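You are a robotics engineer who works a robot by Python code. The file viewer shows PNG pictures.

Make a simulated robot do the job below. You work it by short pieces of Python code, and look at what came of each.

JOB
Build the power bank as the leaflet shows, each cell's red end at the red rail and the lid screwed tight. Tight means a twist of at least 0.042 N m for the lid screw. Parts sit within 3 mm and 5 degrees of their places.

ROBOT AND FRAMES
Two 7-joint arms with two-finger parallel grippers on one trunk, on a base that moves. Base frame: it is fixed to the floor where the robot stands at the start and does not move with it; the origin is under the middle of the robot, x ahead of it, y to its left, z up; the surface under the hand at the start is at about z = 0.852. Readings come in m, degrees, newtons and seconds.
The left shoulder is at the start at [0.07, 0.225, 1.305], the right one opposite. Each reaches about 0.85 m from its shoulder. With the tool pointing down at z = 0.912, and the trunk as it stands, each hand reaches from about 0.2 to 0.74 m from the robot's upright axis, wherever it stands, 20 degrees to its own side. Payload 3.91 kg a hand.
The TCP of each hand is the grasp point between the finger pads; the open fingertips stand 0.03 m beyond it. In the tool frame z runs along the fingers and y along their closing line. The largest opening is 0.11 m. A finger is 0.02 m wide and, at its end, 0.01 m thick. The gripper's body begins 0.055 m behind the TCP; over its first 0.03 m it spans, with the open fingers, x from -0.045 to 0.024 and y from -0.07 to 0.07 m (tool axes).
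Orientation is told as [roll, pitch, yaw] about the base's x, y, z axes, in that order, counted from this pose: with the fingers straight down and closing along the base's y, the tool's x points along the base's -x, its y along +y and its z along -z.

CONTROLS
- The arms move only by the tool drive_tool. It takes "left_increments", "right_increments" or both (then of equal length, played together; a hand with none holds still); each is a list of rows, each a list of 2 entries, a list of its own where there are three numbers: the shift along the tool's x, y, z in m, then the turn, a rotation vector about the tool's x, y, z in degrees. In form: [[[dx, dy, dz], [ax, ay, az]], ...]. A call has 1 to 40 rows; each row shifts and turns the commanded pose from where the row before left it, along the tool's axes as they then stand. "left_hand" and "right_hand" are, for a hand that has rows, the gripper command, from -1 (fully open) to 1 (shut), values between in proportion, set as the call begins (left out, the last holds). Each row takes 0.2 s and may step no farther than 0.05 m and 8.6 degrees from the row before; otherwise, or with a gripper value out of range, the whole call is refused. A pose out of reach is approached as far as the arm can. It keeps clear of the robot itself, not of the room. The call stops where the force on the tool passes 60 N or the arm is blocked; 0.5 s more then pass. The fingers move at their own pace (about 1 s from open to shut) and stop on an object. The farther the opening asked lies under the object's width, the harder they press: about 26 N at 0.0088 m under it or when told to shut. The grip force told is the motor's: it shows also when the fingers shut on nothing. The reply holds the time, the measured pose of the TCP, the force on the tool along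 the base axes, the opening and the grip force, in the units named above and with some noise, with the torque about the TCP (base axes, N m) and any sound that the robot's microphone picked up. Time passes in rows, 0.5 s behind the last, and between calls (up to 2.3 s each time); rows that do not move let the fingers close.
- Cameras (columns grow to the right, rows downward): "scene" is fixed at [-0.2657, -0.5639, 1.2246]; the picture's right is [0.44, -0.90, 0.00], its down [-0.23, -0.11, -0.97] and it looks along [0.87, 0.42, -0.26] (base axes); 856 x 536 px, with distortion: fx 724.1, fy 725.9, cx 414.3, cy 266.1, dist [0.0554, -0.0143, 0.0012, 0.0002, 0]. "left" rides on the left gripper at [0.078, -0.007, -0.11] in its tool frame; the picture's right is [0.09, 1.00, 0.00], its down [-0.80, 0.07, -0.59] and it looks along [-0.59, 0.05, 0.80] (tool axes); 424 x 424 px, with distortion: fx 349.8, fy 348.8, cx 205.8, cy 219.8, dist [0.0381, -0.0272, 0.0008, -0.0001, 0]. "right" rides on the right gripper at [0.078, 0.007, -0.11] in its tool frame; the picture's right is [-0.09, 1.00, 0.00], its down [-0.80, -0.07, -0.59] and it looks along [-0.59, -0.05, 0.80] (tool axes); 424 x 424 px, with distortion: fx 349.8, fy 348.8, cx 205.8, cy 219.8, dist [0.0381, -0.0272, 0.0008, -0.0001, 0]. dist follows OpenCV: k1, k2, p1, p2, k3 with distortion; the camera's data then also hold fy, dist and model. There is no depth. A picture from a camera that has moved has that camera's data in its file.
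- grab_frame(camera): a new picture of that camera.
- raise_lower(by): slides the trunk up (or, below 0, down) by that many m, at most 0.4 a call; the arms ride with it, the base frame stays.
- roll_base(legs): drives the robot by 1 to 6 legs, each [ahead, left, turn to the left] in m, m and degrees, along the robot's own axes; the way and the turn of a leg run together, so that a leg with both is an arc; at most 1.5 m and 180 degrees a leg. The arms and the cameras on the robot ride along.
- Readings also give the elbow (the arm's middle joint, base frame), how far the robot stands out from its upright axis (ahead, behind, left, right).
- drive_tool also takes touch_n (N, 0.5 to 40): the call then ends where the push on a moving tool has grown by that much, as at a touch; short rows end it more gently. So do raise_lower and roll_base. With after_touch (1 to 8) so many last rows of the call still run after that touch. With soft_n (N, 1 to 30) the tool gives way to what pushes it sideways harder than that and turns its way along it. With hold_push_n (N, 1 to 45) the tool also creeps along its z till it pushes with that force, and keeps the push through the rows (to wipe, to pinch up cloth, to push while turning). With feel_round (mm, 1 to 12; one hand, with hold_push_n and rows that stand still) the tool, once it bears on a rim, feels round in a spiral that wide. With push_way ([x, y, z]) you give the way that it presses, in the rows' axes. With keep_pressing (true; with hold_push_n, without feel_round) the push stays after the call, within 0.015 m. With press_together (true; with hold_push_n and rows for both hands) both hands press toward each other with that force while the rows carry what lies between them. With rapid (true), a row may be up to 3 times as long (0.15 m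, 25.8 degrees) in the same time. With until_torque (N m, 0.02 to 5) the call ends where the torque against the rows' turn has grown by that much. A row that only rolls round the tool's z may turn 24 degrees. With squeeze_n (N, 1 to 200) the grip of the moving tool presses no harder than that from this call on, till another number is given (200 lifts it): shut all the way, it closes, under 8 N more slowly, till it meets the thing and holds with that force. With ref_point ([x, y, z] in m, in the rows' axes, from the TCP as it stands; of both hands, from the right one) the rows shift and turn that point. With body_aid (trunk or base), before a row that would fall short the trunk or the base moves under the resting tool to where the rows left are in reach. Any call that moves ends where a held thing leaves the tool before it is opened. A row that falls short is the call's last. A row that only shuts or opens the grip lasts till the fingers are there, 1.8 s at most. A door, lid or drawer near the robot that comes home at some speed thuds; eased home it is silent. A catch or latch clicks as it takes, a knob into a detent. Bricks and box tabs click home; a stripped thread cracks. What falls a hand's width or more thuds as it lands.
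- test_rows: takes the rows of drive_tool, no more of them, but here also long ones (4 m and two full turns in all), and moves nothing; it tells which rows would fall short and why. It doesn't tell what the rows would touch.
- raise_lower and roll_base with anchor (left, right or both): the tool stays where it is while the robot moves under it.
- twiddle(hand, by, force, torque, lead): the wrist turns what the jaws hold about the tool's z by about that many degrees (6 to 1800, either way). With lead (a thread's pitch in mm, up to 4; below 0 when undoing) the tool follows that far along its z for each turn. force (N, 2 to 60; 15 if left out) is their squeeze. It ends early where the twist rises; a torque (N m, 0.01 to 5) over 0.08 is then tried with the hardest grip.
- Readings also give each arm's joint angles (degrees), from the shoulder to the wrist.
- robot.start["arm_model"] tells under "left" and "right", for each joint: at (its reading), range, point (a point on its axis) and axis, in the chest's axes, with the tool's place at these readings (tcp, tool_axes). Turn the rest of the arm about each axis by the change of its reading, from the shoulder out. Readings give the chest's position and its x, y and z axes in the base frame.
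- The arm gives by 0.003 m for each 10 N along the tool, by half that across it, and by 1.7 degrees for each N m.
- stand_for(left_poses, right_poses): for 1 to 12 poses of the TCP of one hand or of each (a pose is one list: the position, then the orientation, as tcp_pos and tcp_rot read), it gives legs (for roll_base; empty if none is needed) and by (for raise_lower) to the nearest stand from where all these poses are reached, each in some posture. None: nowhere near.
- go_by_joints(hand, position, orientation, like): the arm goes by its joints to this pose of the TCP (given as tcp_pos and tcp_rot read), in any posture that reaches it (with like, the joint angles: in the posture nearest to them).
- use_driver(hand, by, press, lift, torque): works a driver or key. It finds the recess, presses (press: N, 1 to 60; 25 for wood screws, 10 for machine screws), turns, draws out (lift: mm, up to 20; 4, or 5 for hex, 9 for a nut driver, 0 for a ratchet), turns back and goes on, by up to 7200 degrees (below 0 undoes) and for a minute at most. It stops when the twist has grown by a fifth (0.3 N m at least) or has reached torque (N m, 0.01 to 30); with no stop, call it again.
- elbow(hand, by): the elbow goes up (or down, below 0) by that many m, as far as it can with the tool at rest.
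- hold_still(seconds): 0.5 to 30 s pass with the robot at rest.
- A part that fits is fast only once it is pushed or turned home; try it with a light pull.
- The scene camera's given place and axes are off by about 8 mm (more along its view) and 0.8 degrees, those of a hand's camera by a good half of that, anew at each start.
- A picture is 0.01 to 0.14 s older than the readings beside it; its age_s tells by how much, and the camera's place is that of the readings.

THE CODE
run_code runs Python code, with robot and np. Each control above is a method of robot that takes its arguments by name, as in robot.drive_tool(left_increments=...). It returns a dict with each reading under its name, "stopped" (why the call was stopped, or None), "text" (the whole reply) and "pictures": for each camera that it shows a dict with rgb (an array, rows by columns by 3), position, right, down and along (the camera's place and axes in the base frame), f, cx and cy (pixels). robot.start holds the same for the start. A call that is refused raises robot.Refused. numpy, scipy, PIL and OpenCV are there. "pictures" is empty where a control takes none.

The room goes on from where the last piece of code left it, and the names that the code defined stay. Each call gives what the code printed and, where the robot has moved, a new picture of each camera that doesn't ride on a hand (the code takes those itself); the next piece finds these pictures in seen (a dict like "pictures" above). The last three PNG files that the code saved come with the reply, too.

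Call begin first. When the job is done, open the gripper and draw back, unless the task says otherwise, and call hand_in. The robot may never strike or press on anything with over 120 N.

Request:
begin()

```text
The code runs in /workdir/runs/start0.
clock: 0.0
left_tcp_pos: [0.49, 0.1447, 1.1796]
left_tcp_rot: [0.0, 0.0, 0.0]
left_ft_force: [0.6, 0.3, 0.4]
left_wrist_torque: [0.02, 0.03, 0.01]
left_opening: 0.1097
left_grip_force: 0.1
left_joint angles: [125.4, 31.1, -112.1, 97.5, -83.8, 29.1, 152.1]
left_elbow: [0.2912, 0.3638, 1.4547]
right_tcp_pos: [0.4445, -0.2536, 1.141]
right_tcp_rot: [0.1, 0.1, 0.0]
right_ft_force: [0.0, -0.6, -0.8]
right_wrist_torque: [0.01, -0.03, 0.03]
right_opening: 0.11
right_grip_force: 0.0
right_joint angles: [-33.3, 137.3, 36.5, 114.9, -65.6, 30.8, 149.9]
right_elbow: [0.2103, -0.4197, 1.4875]
trunk travel left (down, up): [-0.8, 0.14]
robot x, y, heading: [-0.0034, 0.0016, -0.0]
stands out: [0.541, 0.265, 0.439, 0.5]
chest position: [0.0055, -0.0005, 1.3055]
chest axes: [[1.0, 0.0, -0.0041], [0.0, 1.0, 0.0005], [0.0041, -0.0005, 1.0]]
at 0 s; pictures: scene
```

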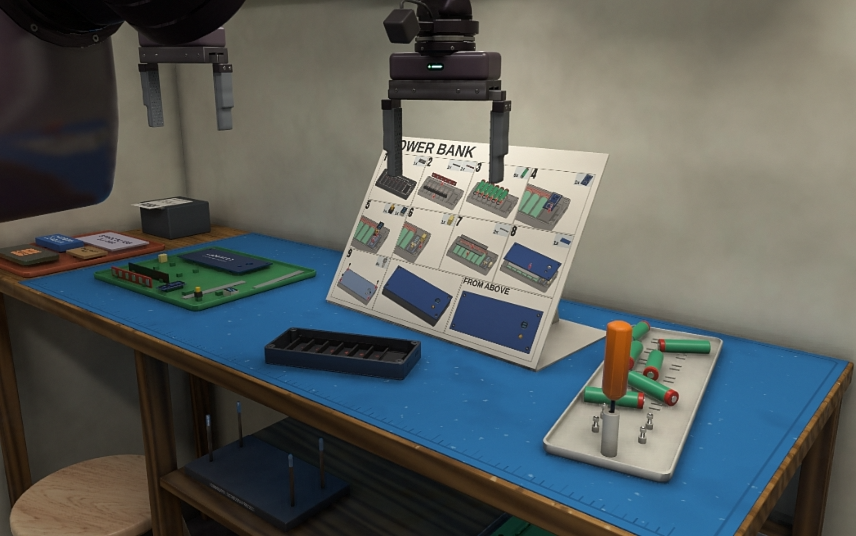

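```python
import numpy as np, cv2, json
from PIL import Image
print(robot.start.keys())
print(robot.start['arm_model'])
for k,v in robot.start['pictures'].items():
    print(k,{a:b for a,b in v.items() if a!='rgb'})
for c in ['left','right']:
    r=robot.grab_frame(camera=c)
    p=r['pictures'][c]
    print({a:b for a,b in p.items() if a!='rgb'})
    Image.fromarray(p['rgb']).resize((848,848),Image.LANCZOS).save(c+'.png')
print(r['text'])
s=robot.start['pictures']['scene']['rgb']
Image.fromarray(s).resize((1712,1072),Image.LANCZOS).save('scene.png')
```

```text
dict_keys(['stopped', 'text', 'clock', 'left_tcp_pos', 'left_tcp_rot', 'left_ft_force', 'left_wrist_torque', 'left_opening', 'left_grip_force', 'left_joint angles', 'left_elbow', 'right_tcp_pos', 'right_tcp_rot', 'right_ft_force', 'right_wrist_torque', 'right_opening', 'right_grip_force', 'right_joint angles', 'right_elbow', 'trunk travel left (down, up)', 'robot x, y, heading', 'stands out', 'chest position', 'chest axes', 'pictures', 'arm_model'])
{'left': {'at': [125.43, 31.11, -112.12, 97.47, -83.75, 29.07, 152.08], 'range': [[-66.0, 170.0], [-23.0, 147.0], [-147.0, 147.0], [2.0, 144.0], [-84.0, 84.0], [-115.0, 115.0], [-172.0, 172.0]], 'point': [[0.0647, 0.1556, 0.0004], [0.0647, 0.2256, 0.0004], [0.1273, 0.2721, 0.0453], [0.2855, 0.3648, 0.1495], [0.4471, 0.1297, 0.1334], [0.4797, 0.1468, 0.068], [0.4801, 0.1467, 0.0131]], 'axis': [[0.0, -1.0, 0.0005], [-0.583, 0.0004, 0.8124], [-0.6956, -0.5169, -0.4989], [0.3821, 0.322, -0.8662], [-0.7688, -0.4094, -0.4913], [-0.4682, 0.8836, -0.0038], [-0.0073, 0.0004, 1.0]], 'slides': [False, False, False, False, False, False, False], 'tcp': [0.4811, 0.1467, -0.1219], 'tool_axes': [[-1.0, 0.0, -0.0073], [0.0, 1.0, -0.0004], [0.0073, -0.0004, -1.0]]}, 'right': {'at': [-33.29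, 137.34, 36.54, 114.88, -65.62, 30.79, 149.93], 'range': [[-66.0, 170.0], [-23.0, 147.0], [-147.0, 147.0], [2.0, 144.0], [-84.0, 84.0], [-115.0, 115.0], [-172.0, 172.0]], 'point': [[0.0647, -0.1544, 0.0005], [0.0647, -0.2244, 0.0006], [0.1008, -0.2853, 0.0561], [0.2029, -0.4188, 0.1836], [0.4006, -0.2331, 0.094], [0.4343, -0.2523, 0.0298], [0.4347, -0.2523, -0.0252]], 'axis': [[0.0, -1.0, 0.0005], [-0.8381, 0.0003, 0.5455], [0.4011, -0.6774, 0.6167], [-0.202, 0.5912, 0.7808], [0.7398, -0.4304, 0.5172], [0.5012, 0.8653, 0.0032], [0.0071, -0.0004, -1.0]], 'slides': [False, False, False, False, False, False, False], 'tcp': [0.4356, -0.2524, -0.1602], 'tool_axes': [[-1.0, 0.0003, -0.0071], [0.0003, 1.0, -0.0004], [0.0071, -0.0004, -1.0]]}}
scene {'position': array([-0.2657, -0.5639,  1.2246]), 'right': array([ 0.4385, -0.8987,  0.    ]), 'down': array([-0.2325, -0.1134, -0.966 ]), 'along': array([ 0.8681,  0.4236, -0.2587]), 'f': 724.1, 'cx': 414.3, 'cy': 266.1, 'fy': 725.9, 'dist': array([ 0.0554, -0.0143,  0.0012,  0.0002,  0.    ]), 'model': 'radial', 'age_s': 0.094}
right {'position': array([ 0.3671, -0.2455,  1.2504]), 'right': array([8.840e-02, 9.961e-01, 2.000e-04]), 'down': array([ 0.802 , -0.0713,  0.5931]), 'along': array([ 0.5908, -0.0522, -0.8052]), 'f': 349.8, 'cx': 205.8, 'cy': 219.8, 'fy': 348.8, 'dist': array([ 0.0381, -0.0272,  0.0008, -0.0001,  0.    ]), 'model': 'radial', 'age_s': 0.033}
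left {'position': array([0.4114, 0.1393, 1.2901]), 'right': array([-0.0887,  0.996 ,  0.002 ]), 'down': array([0.801 , 0.0702, 0.5945]), 'along': array([ 0.5921,  0.0544, -0.8041]), 'f': 349.8, 'cx': 205.8, 'cy': 219.8, 'fy': 348.8, 'dist': array([ 0.0381, -0.0272,  0.0008, -0.0001,  0.    ]), 'model': 'radial', 'age_s': 0.031}
{'position': array([0.4114, 0.1393, 1.2901]), 'right': array([-0.0887,  0.996 ,  0.002 ]), 'down': array([0.801 , 0.0702, 0.5945]), 'along': array([ 0.5921,  0.0544, -0.8041]), 'f': 349.8, 'cx': 205.8, 'cy': 219.8, 'fy': 348.8, 'dist': array([ 0.0381, -0.0272,  0.0008, -0.0001,  0.    ]), 'model': 'radial', 'age_s': 0.031}
{'position': array([ 0.3671, -0.2455,  1.2504]), 'right': array([8.840e-02, 9.961e-01, 2.000e-04]), 'down': array([ 0.802 , -0.0713,  0.5931]), 'along': array([ 0.5908, -0.0522, -0.8052]), 'f': 349.8, 'cx': 205.8, 'cy': 219.8, 'fy': 348.8, 'dist': array([ 0.0381, -0.0272,  0.0008, -0.0001,  0.    ]), 'model': 'radial', 'age_s': 0.033}
taken
at 0 s; pictures: left.png, right.png, scene.png
```

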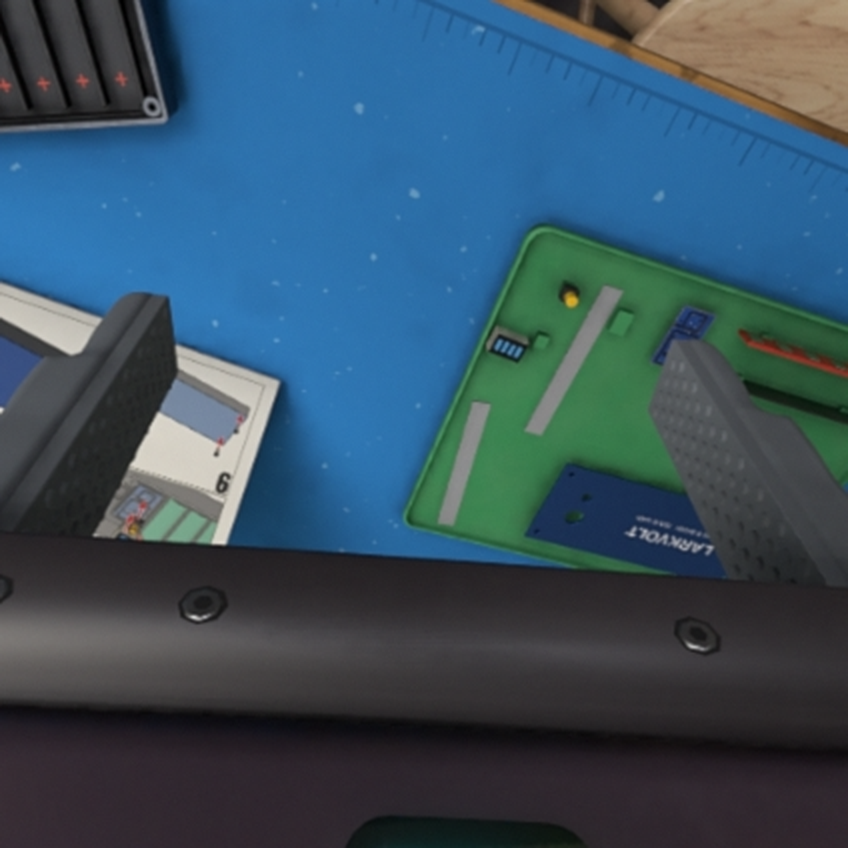

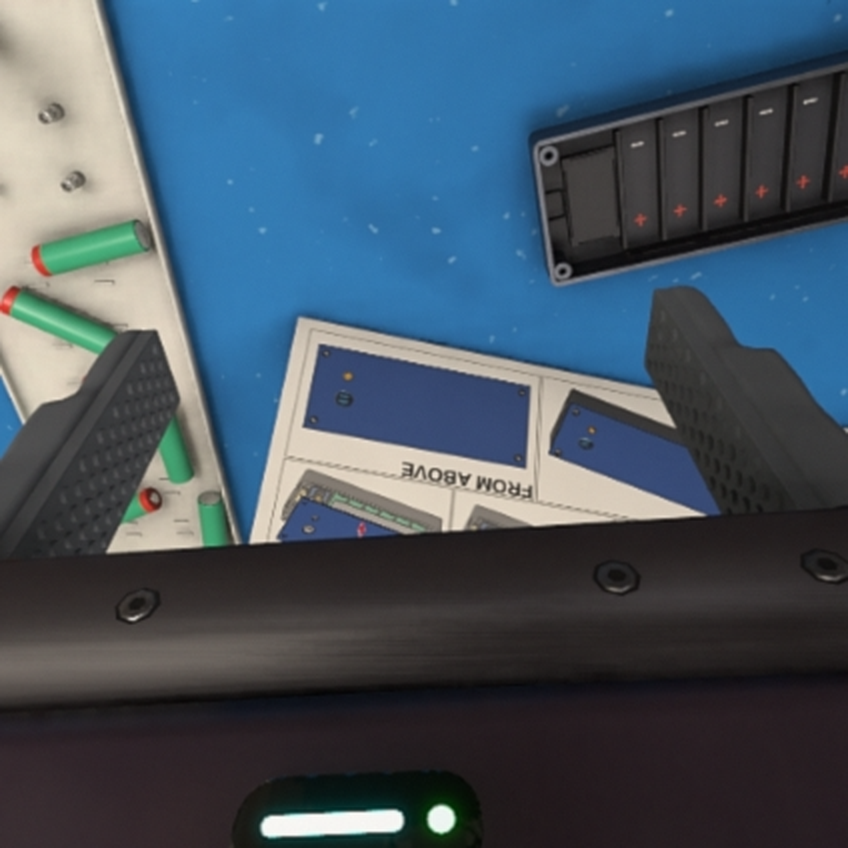

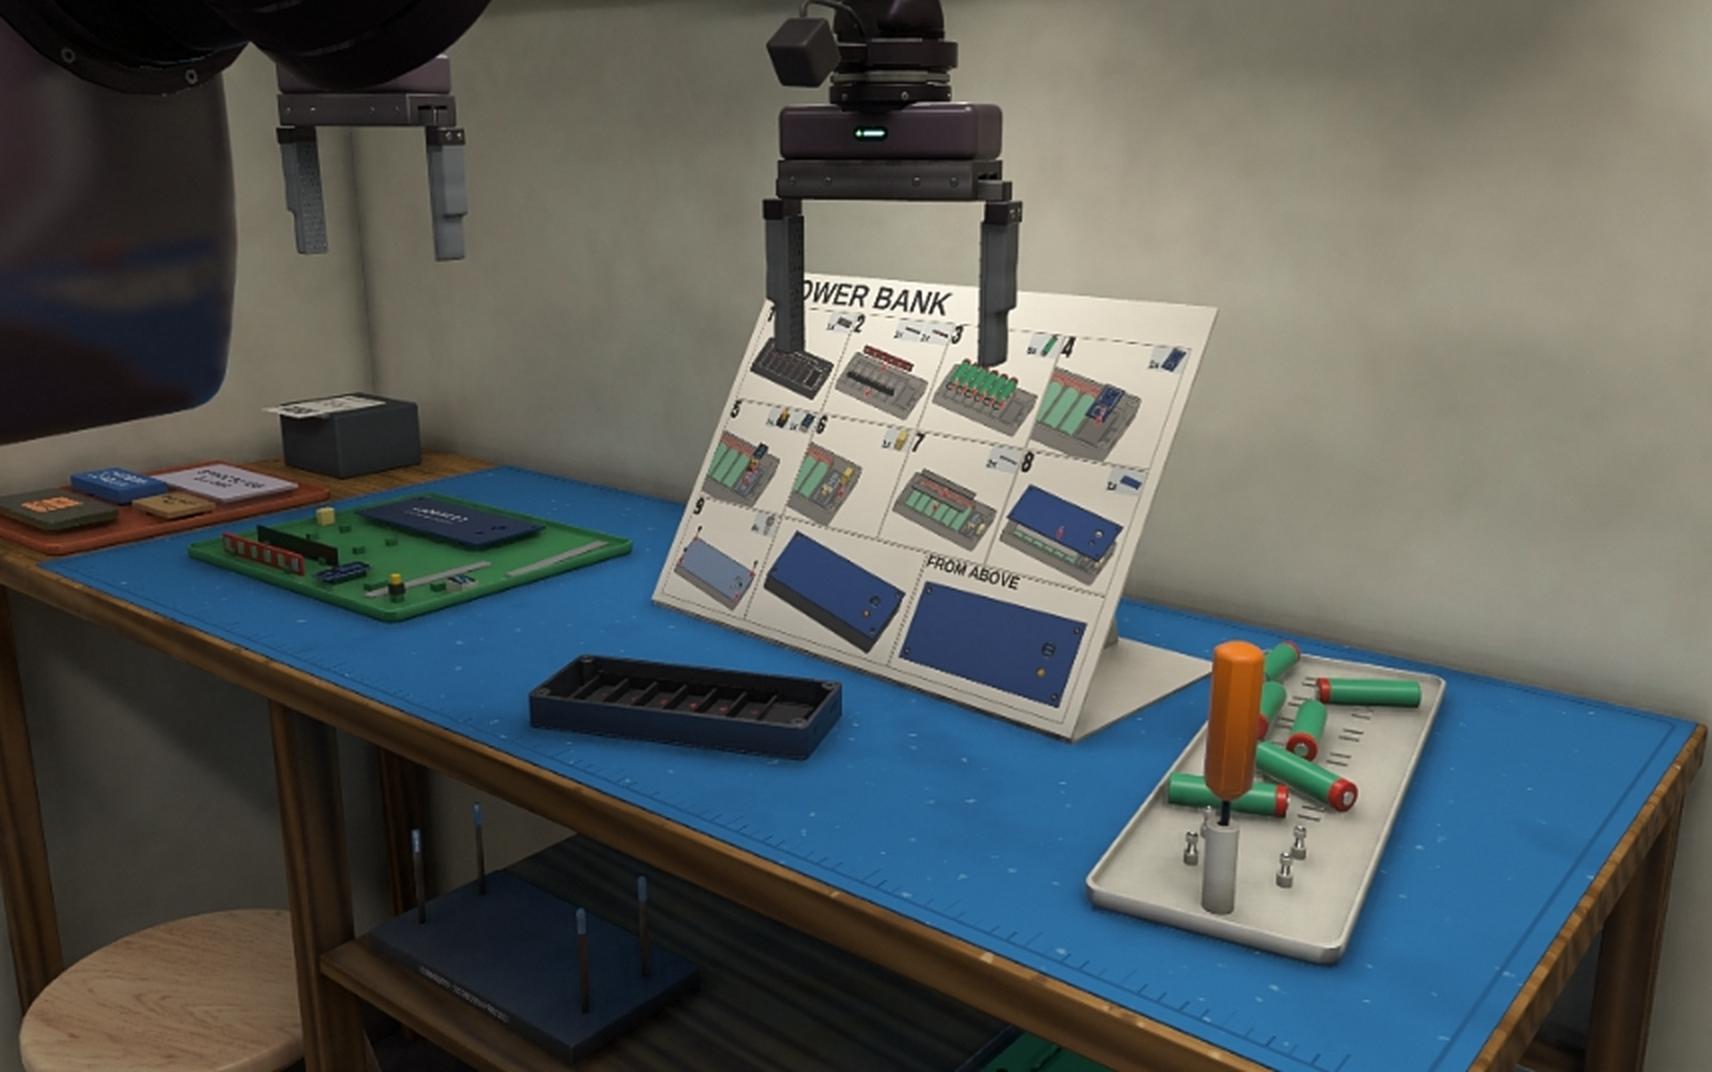

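```python
src = r'''
import numpy as np, cv2
from PIL import Image, ImageDraw
from scipy.spatial.transform import Rotation as Rot
R0=np.diag([-1.,1,-1])
def Rof(rpy): return Rot.from_euler('xyz',rpy,degrees=True).as_matrix()@R0
def rpyof(R): return Rot.from_matrix(R@R0).as_euler('xyz',degrees=True)
def Rz(a): return Rot.from_euler('z',a,degrees=True).as_matrix()
def Ry(a): return Rot.from_euler('y',a,degrees=True).as_matrix()
def Rx(a): return Rot.from_euler('x',a,degrees=True).as_matrix()
def Kof(p): return np.array([[p['f'],0,p['cx']],[0,p['fy'],p['cy']],[0,0,1.]])
def Rcam(p): return np.array([p['right'],p['down'],p['along']]).T
def ray(p,uv):
    uv=np.array(uv,float).reshape(-1,1,2)
    n=cv2.undistortPoints(uv,Kof(p),np.array(p['dist'],float)).reshape(-1,2)
    d=np.c_[n,np.ones(len(n))]@Rcam(p).T
    return d/np.linalg.norm(d,axis=1,keepdims=True)
def onz(p,uv,z):
    d=ray(p,uv); o=np.array(p['position'])
    t=(z-o[2])/d[:,2]
    return (o+d*t[:,None]).squeeze()
def proj(p,X):
    X=np.array(X,float).reshape(-1,3)
    c=(X-np.array(p['position']))@Rcam(p)
    uv,_=cv2.projectPoints(c,np.zeros(3),np.zeros(3),Kof(p),np.array(p['dist'],float))
    return uv.reshape(-1,2).squeeze()
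def tri(obs):
    A=np.zeros((3,3));b=np.zeros(3)
    for p,uv in obs:
        d=ray(p,uv)[0];M=np.eye(3)-np.outer(d,d);A+=M;b+=M@np.array(p['position'])
    X=np.linalg.solve(A,b)
    return X,[np.round(proj(p,X)-np.array(uv),1) for p,uv in obs]
'''
open('h1.py','w').write(src); exec(src)
np.set_printoptions(precision=4,suppress=True,linewidth=160)
S=robot.start['pictures']['scene']
PL=robot.grab_frame(camera='left')['pictures']['left']; PR=robot.grab_frame(camera='right')['pictures']['right']
print('leaflet bl',onz(S,(326,301),.852),onz(PL,(140,189),.852))
print('leaflet br',onz(S,(536,369),.852),onz(PR,(150,159),.852))
print(tri([(S,(326,301)),(PL,(140,189))]),tri([(S,(536,369)),(PR,(150,159))]))
print('case',onz(PR,[(266,66),(277,142)],.877),onz(PL,[(84,61)],.877))
print('green tray',onz(S,[(95,276),(196,310),(316,272),(214,248)],.855))
print('white tray',onz(S,[(544,446),(668,480),(722,340),(635,328)],.855))
print('driver',onz(S,(608,454),.855))
print('table',onz(S,[(20,283),(250,234),(852,363),(760,520)],.852))
```

```text
leaflet bl [0.7157 0.0805 0.852 ] [0.6865 0.0683 0.852 ]
leaflet br [ 0.5911 -0.3216  0.852 ] [ 0.5588 -0.3325  0.852 ]
(array([0.686 , 0.0661, 0.8598]), [array([-2.6,  1.6]), array([-2.3,  2.4])]) (array([ 0.5523, -0.3308,  0.8679]), [array([-1.5,  0.6]), array([-1.2,  0.9])])
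case [[ 0.4563 -0.1931  0.877 ]
 [ 0.5386 -0.1794  0.877 ]] [0.5119 0.0157 0.877 ]
green tray [[0.6511 0.5448 0.855 ]
 [0.5776 0.2371 0.855 ]
 [0.8531 0.1913 0.855 ]
 [0.9206 0.4979 0.855 ]]
white tray [[ 0.3958 -0.3886  0.855 ]
 [ 0.3863 -0.5096  0.855 ]
 [ 0.8033 -0.5284  0.855 ]
 [ 0.7995 -0.4101  0.855 ]]
driver [ 0.409  -0.4501  0.855 ]
table [[ 0.5677  0.636   0.852 ]
 [ 1.0781  0.5261  0.852 ]
 [ 0.7973 -0.6842  0.852 ]
 [ 0.3618 -0.5871  0.852 ]]
at 0 s; pictures: none, as the robot has not moved
```

```python
src2 = r'''
ST={}
def upd(r):
    for k,v in r.items():
        if k not in('pictures',): ST[k]=v
    return r
def pose(h): return np.array(ST[h+'_tcp_pos'],float),Rof(ST[h+'_tcp_rot'])
def mkrows(p0,R_0,p1,R_1,step=0.04,astep=8.0,nmin=1):
    p1=np.array(p1,float)
    rv=Rot.from_matrix(R_0.T@R_1).as_rotvec()
    n=int(max(nmin,np.ceil(np.linalg.norm(p1-p0)/step),np.ceil(np.degrees(np.linalg.norm(rv))/astep)))
    rows=[];R=R_0.copy();dR=Rot.from_rotvec(rv/n).as_matrix()
    for i in range(n):
        rows.append([(R.T@(p1-p0)/n).tolist(),np.degrees(rv/n).tolist()]);R=R@dR
    return rows
Z=[[0,0,0],[0,0,0]]
def brief(r,h):
    s=f"{h} p={np.array(r[h+'_tcp_pos'])} rot={r[h+'_tcp_rot']} F={r[h+'_ft_force']} T={r[h+'_wrist_torque']} open={r[h+'_opening']} gf={r[h+'_grip_force']} j={r[h+'_joint angles']}"
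    if r.get('stopped'): s+=' STOP:'+str(r['stopped'])
    for k in r:
        if 'sound' in k or 'heard' in k: s+=f' {k}:{r[k]}'
    print(s)
def drive(h,rows,grip=None,quiet=False,**kw):
    a={h+'_increments':rows}
    if grip is not None: a[h+'_hand']=grip
    r=upd(robot.drive_tool(**a,**kw))
    if not quiet or r.get('stopped'): brief(r,h)
    return r
def move(h,p,R=None,grip=None,step=0.04,astep=8.0,quiet=False,nmin=1,tail=0,**kw):
    p0,R_0=pose(h)
    if R is None: R=R_0
    rows=mkrows(p0,R_0,p,R,step,astep,nmin)+[Z]*tail
    r=None
    for i in range(0,len(rows),40):
        r=drive(h,rows[i:i+40],grip,quiet,**kw)
        if r.get('stopped'): break
    return r
def test(h,p,R=None):
    p0,R_0=pose(h)
    if R is None: R=R_0
    rows=mkrows(p0,R_0,p,R,0.04,8)
    r=robot.test_rows(**{h+'_increments':rows})
    return r['text']
PICS={}
def snap(c,name=None,scale=2,rot=True,save=True):
    r=robot.grab_frame(camera=c); p=dict(r['pictures'][c])
    if c in('left','right'):
        p['tcp']=np.array(ST[c+'_tcp_pos']);p['rot']=np.array(ST[c+'_tcp_rot']);p['cam']=c;p['open']=ST[c+'_opening']
    name=name or c
    PICS[name]=p
    if save:
        im=Image.fromarray(p['rgb'])
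        im=im.resize((im.width*scale,im.height*scale),Image.LANCZOS)
        im.save(name+'.png')
    return p
def crop(p,box,scale,name,rot=False,grid=0):
    im=Image.fromarray(p['rgb']).crop(box)
    im=im.resize((int(im.width*scale),int(im.height*scale)),Image.BICUBIC)
    if grid:
        d=ImageDraw.Draw(im)
        for u in range((box[0]//grid+1)*grid,box[2],grid):
            x=(u-box[0]+.5)*scale; d.line([(x,0),(x,8)],fill=(255,255,0)); d.text((x+2,8),str(u),fill=(255,255,0))
        for v in range((box[1]//grid+1)*grid,box[3],grid):
            y=(v-box[1]+.5)*scale; d.line([(0,y),(8,y)],fill=(255,255,0)); d.text((10,y-5),str(v),fill=(255,255,0))
    if rot: im=im.rotate(180)
    im.save(name+'.png')
CAMT={'left':np.array([0.078,-0.007,-0.11]),'right':np.array([0.078,0.007,-0.11])}
'''
open('h2.py','w').write(src2); exec(src2)
upd(robot.start)
bl=np.array([0.6865,0.0683,.852]);br=np.array([0.5588,-0.3325,.852])
u=(br-bl)/np.linalg.norm(br-bl); nh=np.array([-u[1],u[0],0])
print(u,nh)
bl_=onz(S,(326,301),.852);br_=onz(S,(536,369),.852)
for t in range(10,45,5):
  for H in(.27,.297):
    up=np.cos(np.radians(t))*np.array([0,0,1.])+np.sin(np.radians(t))*nh
    print(t,H,proj(S,br_+H*up),proj(S,bl_+H*up))
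print(robot.test_rows(right_increments=mkrows(*pose('right'),[0.45,-0.2,1.1],Rof([0,-40,-17]))))
```

```text
[-0.3036 -0.9528  0.    ] [ 0.9528 -0.3036  0.    ]
10 0.27 [566.7852 159.8297] [343.0485 139.1736]
10 0.297 [570.0843 137.9274] [344.7935 122.3921]
15 0.27 [576.4454 162.2963] [353.6684 141.4051]
15 0.297 [580.6693 141.0964] [356.4695 125.1224]
20 0.27 [585.4411 166.2504] [363.7694 144.7881]
20 0.297 [590.4839 145.879 ] [367.5407 129.1063]
25 0.27 [593.7391 171.5813] [373.2968 149.2474]
25 0.297 [599.4981 152.1423] [377.9509 134.2543]
30 0.27 [601.3162 178.1768] [382.2052 154.7048]
30 0.297 [607.6936 159.7543] [387.655  140.4748]
35 0.27 [608.1583 185.9257] [390.4579 161.0807]
35 0.297 [615.0616 168.5858] [396.6177 147.6757]
40 0.27 [614.2582 194.7191] [398.026  168.2954]
40 0.297 [621.6013 178.5128] [404.8123 155.7661]
{'stopped': None, 'text': 'right hand would fall short: row 4, 5, 6 (row 4: joint 1, 5, 7 at its end (1 is at the shoulder); short by 0.003 m and 2.0 degrees; another posture of the arm reaches the last pose; with body_aid the robot looks for a place from which the rows are in reach)', 'right hand would fall short': 'row 4, 5, 6 (row 4: joint 1, 5, 7 at its end (1 is at the shoulder); short by 0.003 m and 2.0 degrees; another posture of the arm reaches the last pose; with body_aid the robot looks for a place from which the rows are in reach)', 'pictures': {}}
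at 0 s; pictures: scene
```

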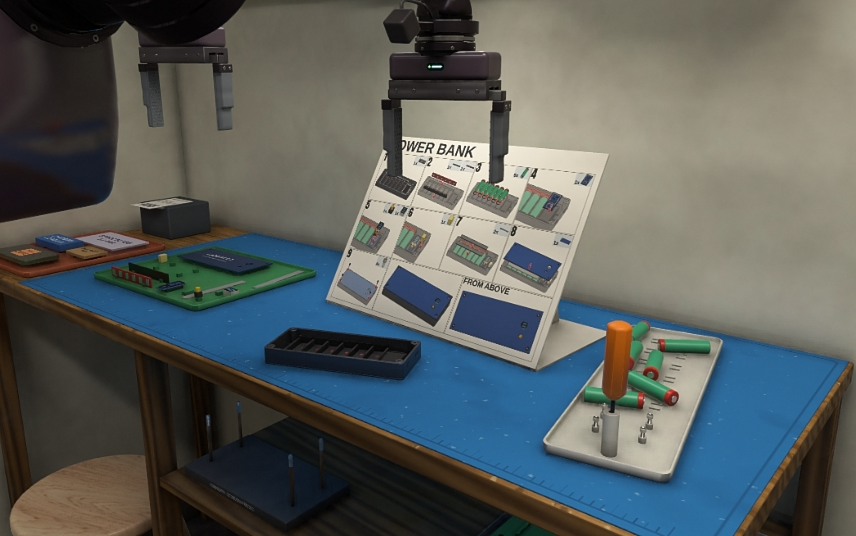

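```python
t=np.radians(28)
LU=u; LV=np.cos(t)*np.array([0,0,1.])+np.sin(t)*nh; LN=-np.cos(t)*nh+np.sin(t)*np.array([0,0,1.])
def lpt(a,b): return bl+a*LU+b*LV
def viewpose(h,X,R,dist,ang=20):
    d=R@np.array([-np.sin(np.radians(ang)),0,np.cos(np.radians(ang))])
    cam=X-dist*d
    return cam-R@CAMT[h]
for pit in(-42,-30):
  R=Rof([0,pit,-17.7])
  for h in('left','right'):
    for a,b in[(.11,.22),(.31,.22),(.11,.09),(.31,.09)]:
        p=viewpose(h,lpt(a,b),R,.25)
        print(pit,h,a,b,p,test(h,p,R)[:200])
```

```text
-42 left 0.11 0.22 [ 0.6687 -0.0341  1.1341] every row is in reach
-42 left 0.31 0.22 [ 0.608  -0.2246  1.1341] left hand would fall short: row 10 (row 10: the arm would meet the robot's body; short by 0.014 m and 2.0 degrees; no clear posture reaches the last pose from here; it does with the base -0.071 m ahea
-42 left 0.11 0.09 [ 0.6105 -0.0156  1.0193] every row is in reach
-42 left 0.31 0.09 [ 0.5498 -0.2061  1.0193] left hand would fall short: row 10 (row 10: the arm would meet the other arm; short by 0.039 m and 4.0 degrees; the last pose is in reach with the trunk moved by 0.1 m; with body_aid the robot looks f
-42 right 0.11 0.22 [ 0.6644 -0.0474  1.1341] right hand would fall short: row 5, 6, 7, 8 (row 5: joint 1, 2 at its end (1 is at the shoulder); short by 0.038 m and 6.0 degrees; another posture of the arm reaches the last pose; with body_aid the 
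-42 right 0.31 0.22 [ 0.6037 -0.238   1.1341] every row is in reach
-42 right 0.11 0.09 [ 0.6063 -0.0289  1.0193] right hand would fall short: row 4, 5, 6, 7, 8 (row 4: joint 1, 2 at its end (1 is at the shoulder); short by 0.006 m and 1.0 degrees; another posture of the arm reaches the last pose; with body_aid t
-42 right 0.31 0.09 [ 0.5456 -0.2195  1.0193] right hand would fall short: row 6 (row 6: joint 1, 7 at its end (1 is at the shoulder); short by 0.018 m and 5.0 degrees; another posture of the arm reaches the last pose; with body_aid the robot loo
-30 left 0.11 0.22 [ 0.6879 -0.0402  1.1507] every row is in reach
-30 left 0.31 0.22 [ 0.6272 -0.2308  1.1507] left hand would fall short: row 9, 10, 11 (row 9: the arm would meet the robot's body; short by 0.004 m and 0.0 degrees; no clear posture reaches the last pose from here; it does with the base 0.0 m a
-30 left 0.11 0.09 [ 0.6298 -0.0217  1.0359] every row is in reach
-30 left 0.31 0.09 [ 0.5691 -0.2123  1.0359] left hand would fall short: row 10 (row 10: the arm would meet the robot's body; short by 0.04 m and 3.0 degrees; no clear posture reaches the last pose from here; it does with the base -0.071 m ahead
-30 right 0.11 0.22 [ 0.6837 -0.0536  1.1507] right hand would fall short: row 4, 5, 6, 7, 8 (row 4: joint 1, 2, 5 at its end (1 is at the shoulder); short by 0.015 m and 2.0 degrees; another posture of the arm reaches the last pose; with body_ai
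-30 right 0.31 0.22 [ 0.623  -0.2441  1.1507] every row is in reach
-30 right 0.11 0.09 [ 0.6255 -0.035   1.0359] right hand would fall short: row 4, 5, 6, 7, 8 (row 4: joint 1, 2 at its end (1 is at the shoulder); short by 0.011 m and 1.0 degrees; another posture of the arm reaches the last pose; with body_aid t
-30 right 0.31 0.09 [ 0.5648 -0.2256  1.0359] every row is in reach
at 0 s; pictures: scene
```

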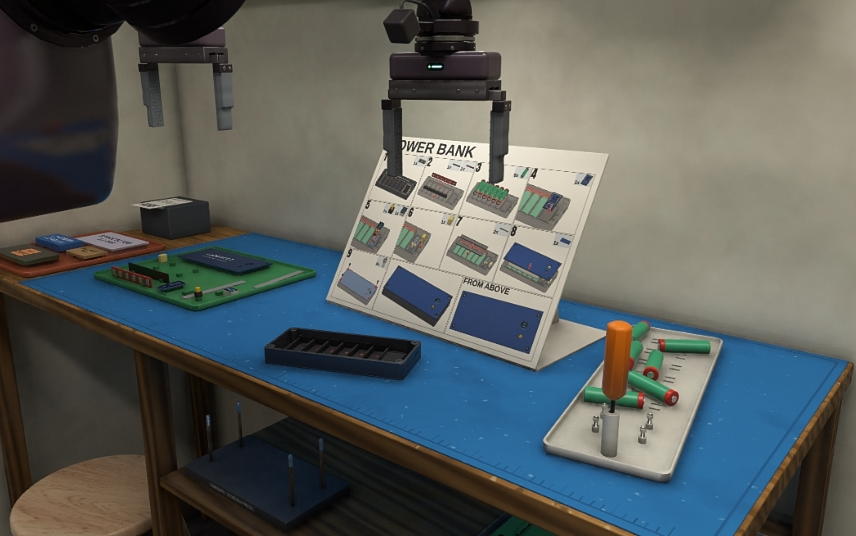

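```python
R=Rof([0,-42,-17.7])
def show(name,scale=2.5):
    im=Image.fromarray(PICS[name]['rgb'][:285]).rotate(180)
    im.resize((int(im.width*scale),int(im.height*scale)),Image.LANCZOS).save(name+'.png')
move('left',viewpose('left',lpt(.11,.22),R,.25),R,step=.03,astep=6)
snap('left','L1');show('L1',3)
```

```text
left p=[ 0.6691 -0.0347  1.135 ] rot=[0.1, -41.8, -17.6] F=[-0.8, 0.0, -0.2] T=[-0.02, -0.01, 0.02] open=0.1097 gf=0.2 j=[112.6, 8.9, -117.2, 78.6, -46.2, -7.9, 145.4]
at 2 s; pictures: scene, L1.png
```

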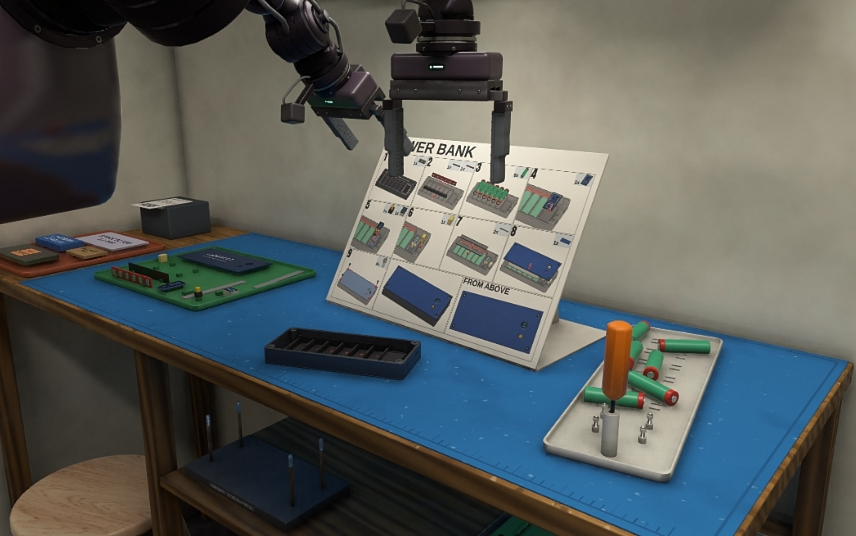

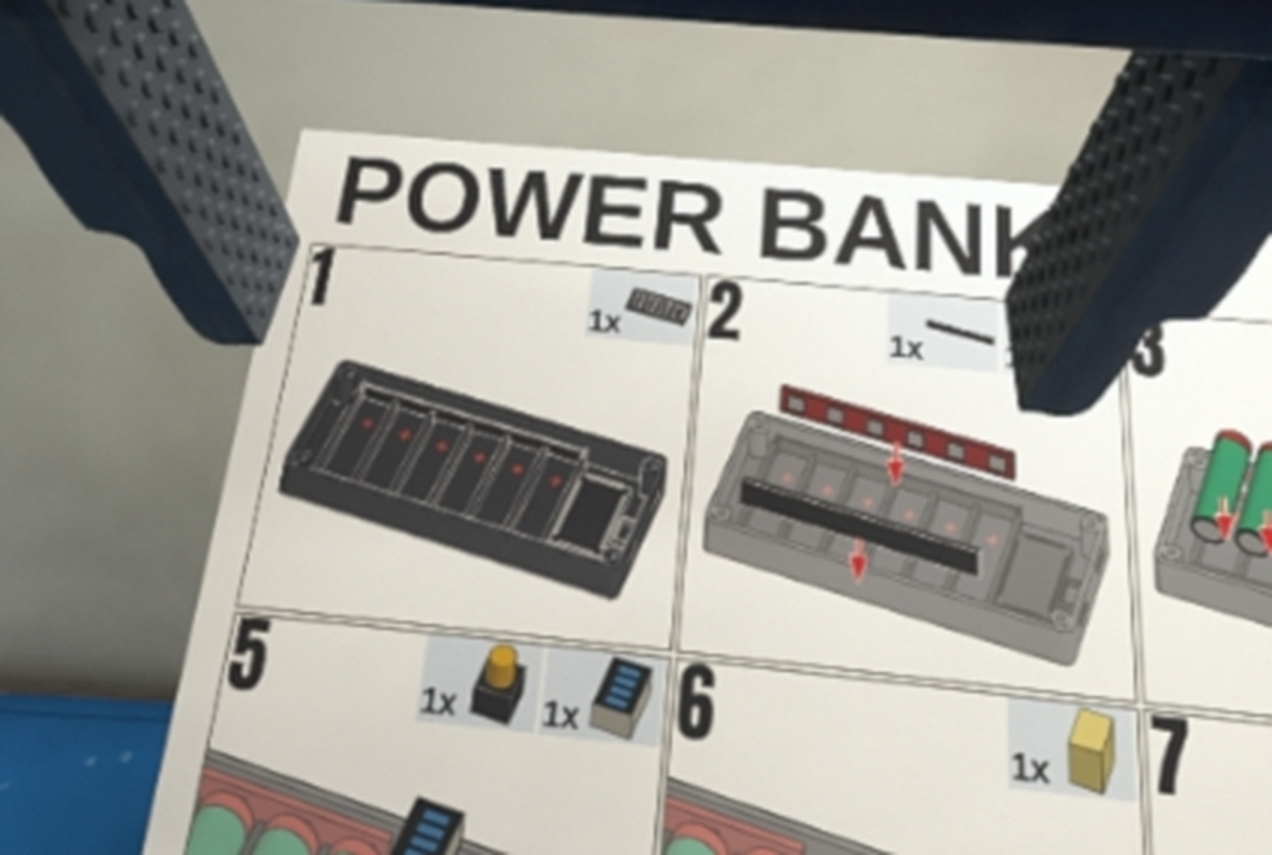

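```python
for n,(a,b) in {'L2':(.16,.225),'L5':(.065,.145),'L6':(.16,.145)}.items():
    move('left',viewpose('left',lpt(a,b),R,.2),R,step=.025,astep=6)
    snap('left',n);show(n,3)
```

```text
left p=[ 0.6968 -0.0926  1.1143] rot=[0.1, -41.9, -18.0] F=[-0.5, 0.3, 0.2] T=[0.0, 0.02, -0.03] open=0.1097 gf=0.0 j=[106.6, -3.8, -117.8, 60.6, -45.0, -4.5, 142.8]
left p=[0.6891 0.0043 1.0453] rot=[-0.1, -42.2, -17.8] F=[0.0, 0.5, 0.2] T=[0.01, 0.02, 0.02] open=0.1097 gf=0.1 j=[102.1, 12.7, -121.2, 75.3, -35.9, -12.9, 137.1]
left p=[ 0.6637 -0.0827  1.0421] rot=[-0.3, -42.0, -17.1] F=[-0.5, -0.1, -0.8] T=[-0.01, -0.01, 0.03] open=0.1097 gf=0.0 j=[100.3, 0.4, -118.0, 69.9, -42.0, -15.6, 144.3]
at 7 s; pictures: scene, L2.png, L5.png, L6.png
```

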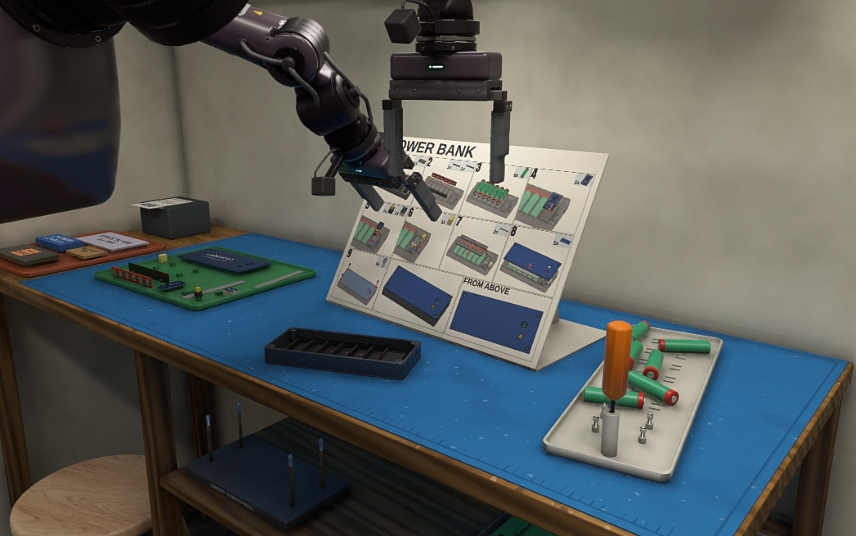

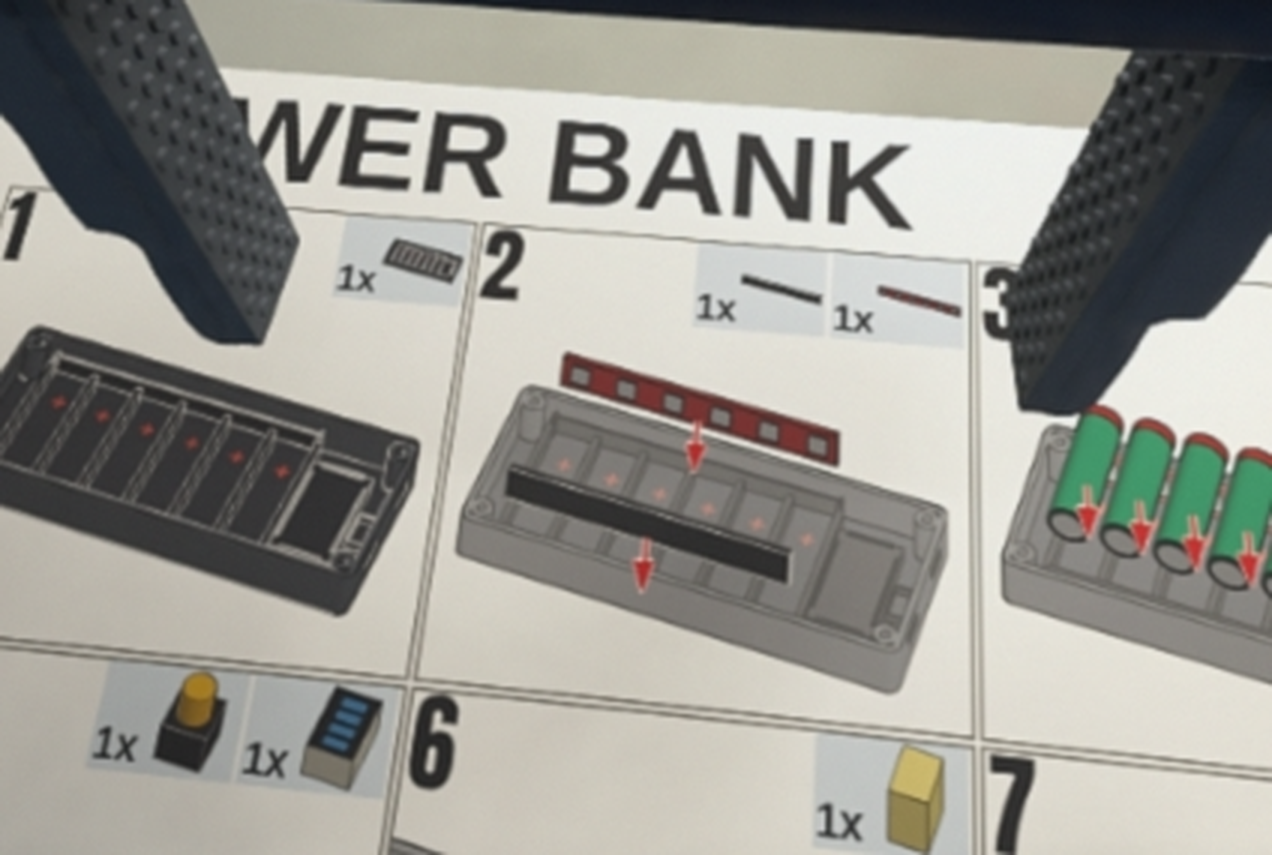

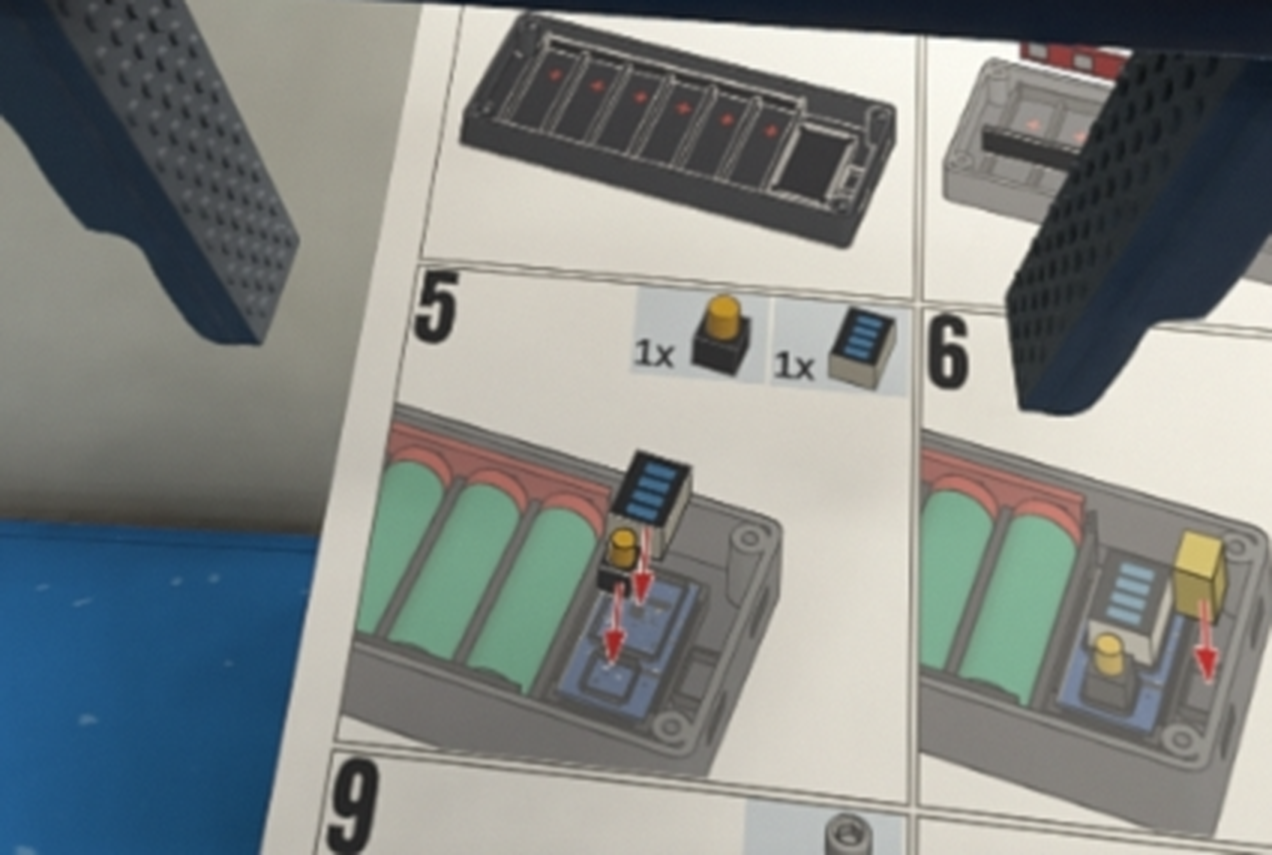

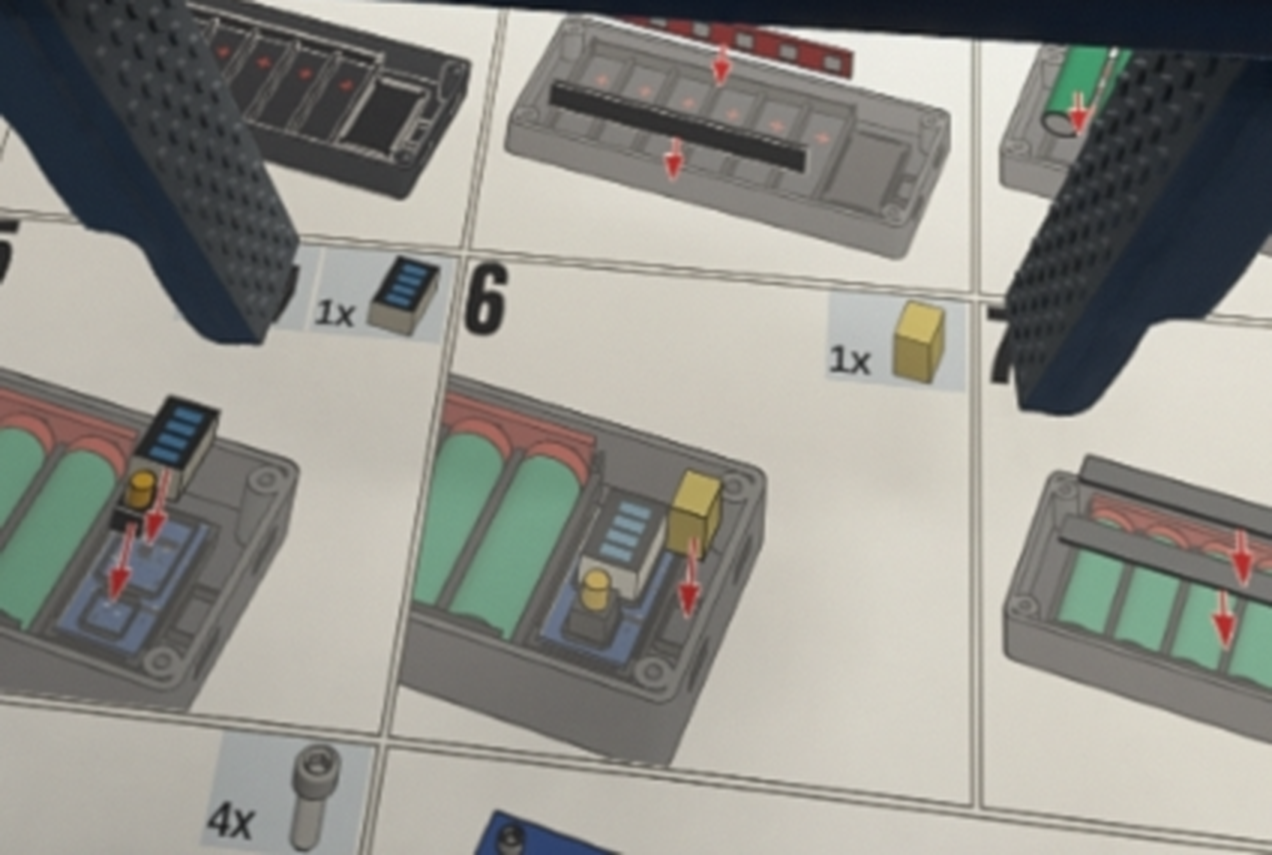

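```python
for n,(a,b) in {'L9':(.065,.06),'L10':(.18,.06)}.items():
    move('left',viewpose('left',lpt(a,b),R,.2),R,step=.025,astep=6)
    snap('left',n);show(n,3)
move('left',[0.56,0.12,1.1],R,step=.03)
move('left',[0.56,0.26,1.12],Rof([0,0,0]),step=.03)
for a,b in[(.26,.225),(.36,.225),(.26,.145),(.36,.145),(.33,.06)]:
    p=viewpose('right',lpt(a,b),R,.2);print(p,test('right',p,R))
```

```text
left p=[0.6553 0.0171 0.9707] rot=[0.1, -42.0, -18.0] F=[0.6, -0.3, -0.6] T=[0.0, 0.01, 0.02] open=0.1097 gf=0.0 j=[95.2, 16.0, -123.3, 80.7, -30.2, -21.4, 134.9]
left p=[ 0.615  -0.092   0.9706] rot=[-0.1, -42.0, -17.9] F=[0.3, 0.3, 0.4] T=[-0.01, -0.03, 0.0] open=0.1097 gf=0.0 j=[91.4, 1.6, -117.0, 75.2, -39.9, -27.2, 142.8]
left p=[0.5572 0.1197 1.0985] rot=[0.1, -42.0, -17.5] F=[-0.1, 0.0, -0.3] T=[0.02, -0.02, 0.03] open=0.1097 gf=0.1 j=[113.0, 46.2, -117.6, 116.9, -45.9, -23.3, 137.1]
left p=[0.5642 0.2603 1.1193] rot=[-0.2, 0.0, -0.1] F=[-0.4, -0.5, -0.3] T=[0.02, -0.02, 0.0] open=0.1097 gf=0.0 j=[120.8, 35.0, -125.7, 80.9, -77.1, 27.1, 131.1]
[ 0.6632 -0.2045  1.115 ] right hand would fall short: row 6 (row 6: joint 1, 2 at its end (1 is at the shoulder); short by 0.015 m and 3.0 degrees; another posture of the arm reaches the last pose; with body_aid the robot looks for a place from which the rows are in reach)
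[ 0.6328 -0.2998  1.115 ] every row is in reach
[ 0.6274 -0.1931  1.0444] right hand would fall short: row 6 (row 6: joint 1, 2 at its end (1 is at the shoulder); short by 0.028 m and 6.0 degrees; another posture of the arm reaches the last pose; with body_aid the robot looks for a place from which the rows are in reach)
[ 0.5971 -0.2884  1.0444] every row is in reach
[ 0.5681 -0.2477  0.9693] right hand would fall short: row 6 (row 6: joint 1, 2, 7 at its end (1 is at the shoulder); short by 0.007 m and 2.0 degrees; another posture of the arm reaches the last pose; with body_aid the robot looks for a place from which the rows are in reach)
at 16 s; pictures: scene, L9.png, L10.png
```

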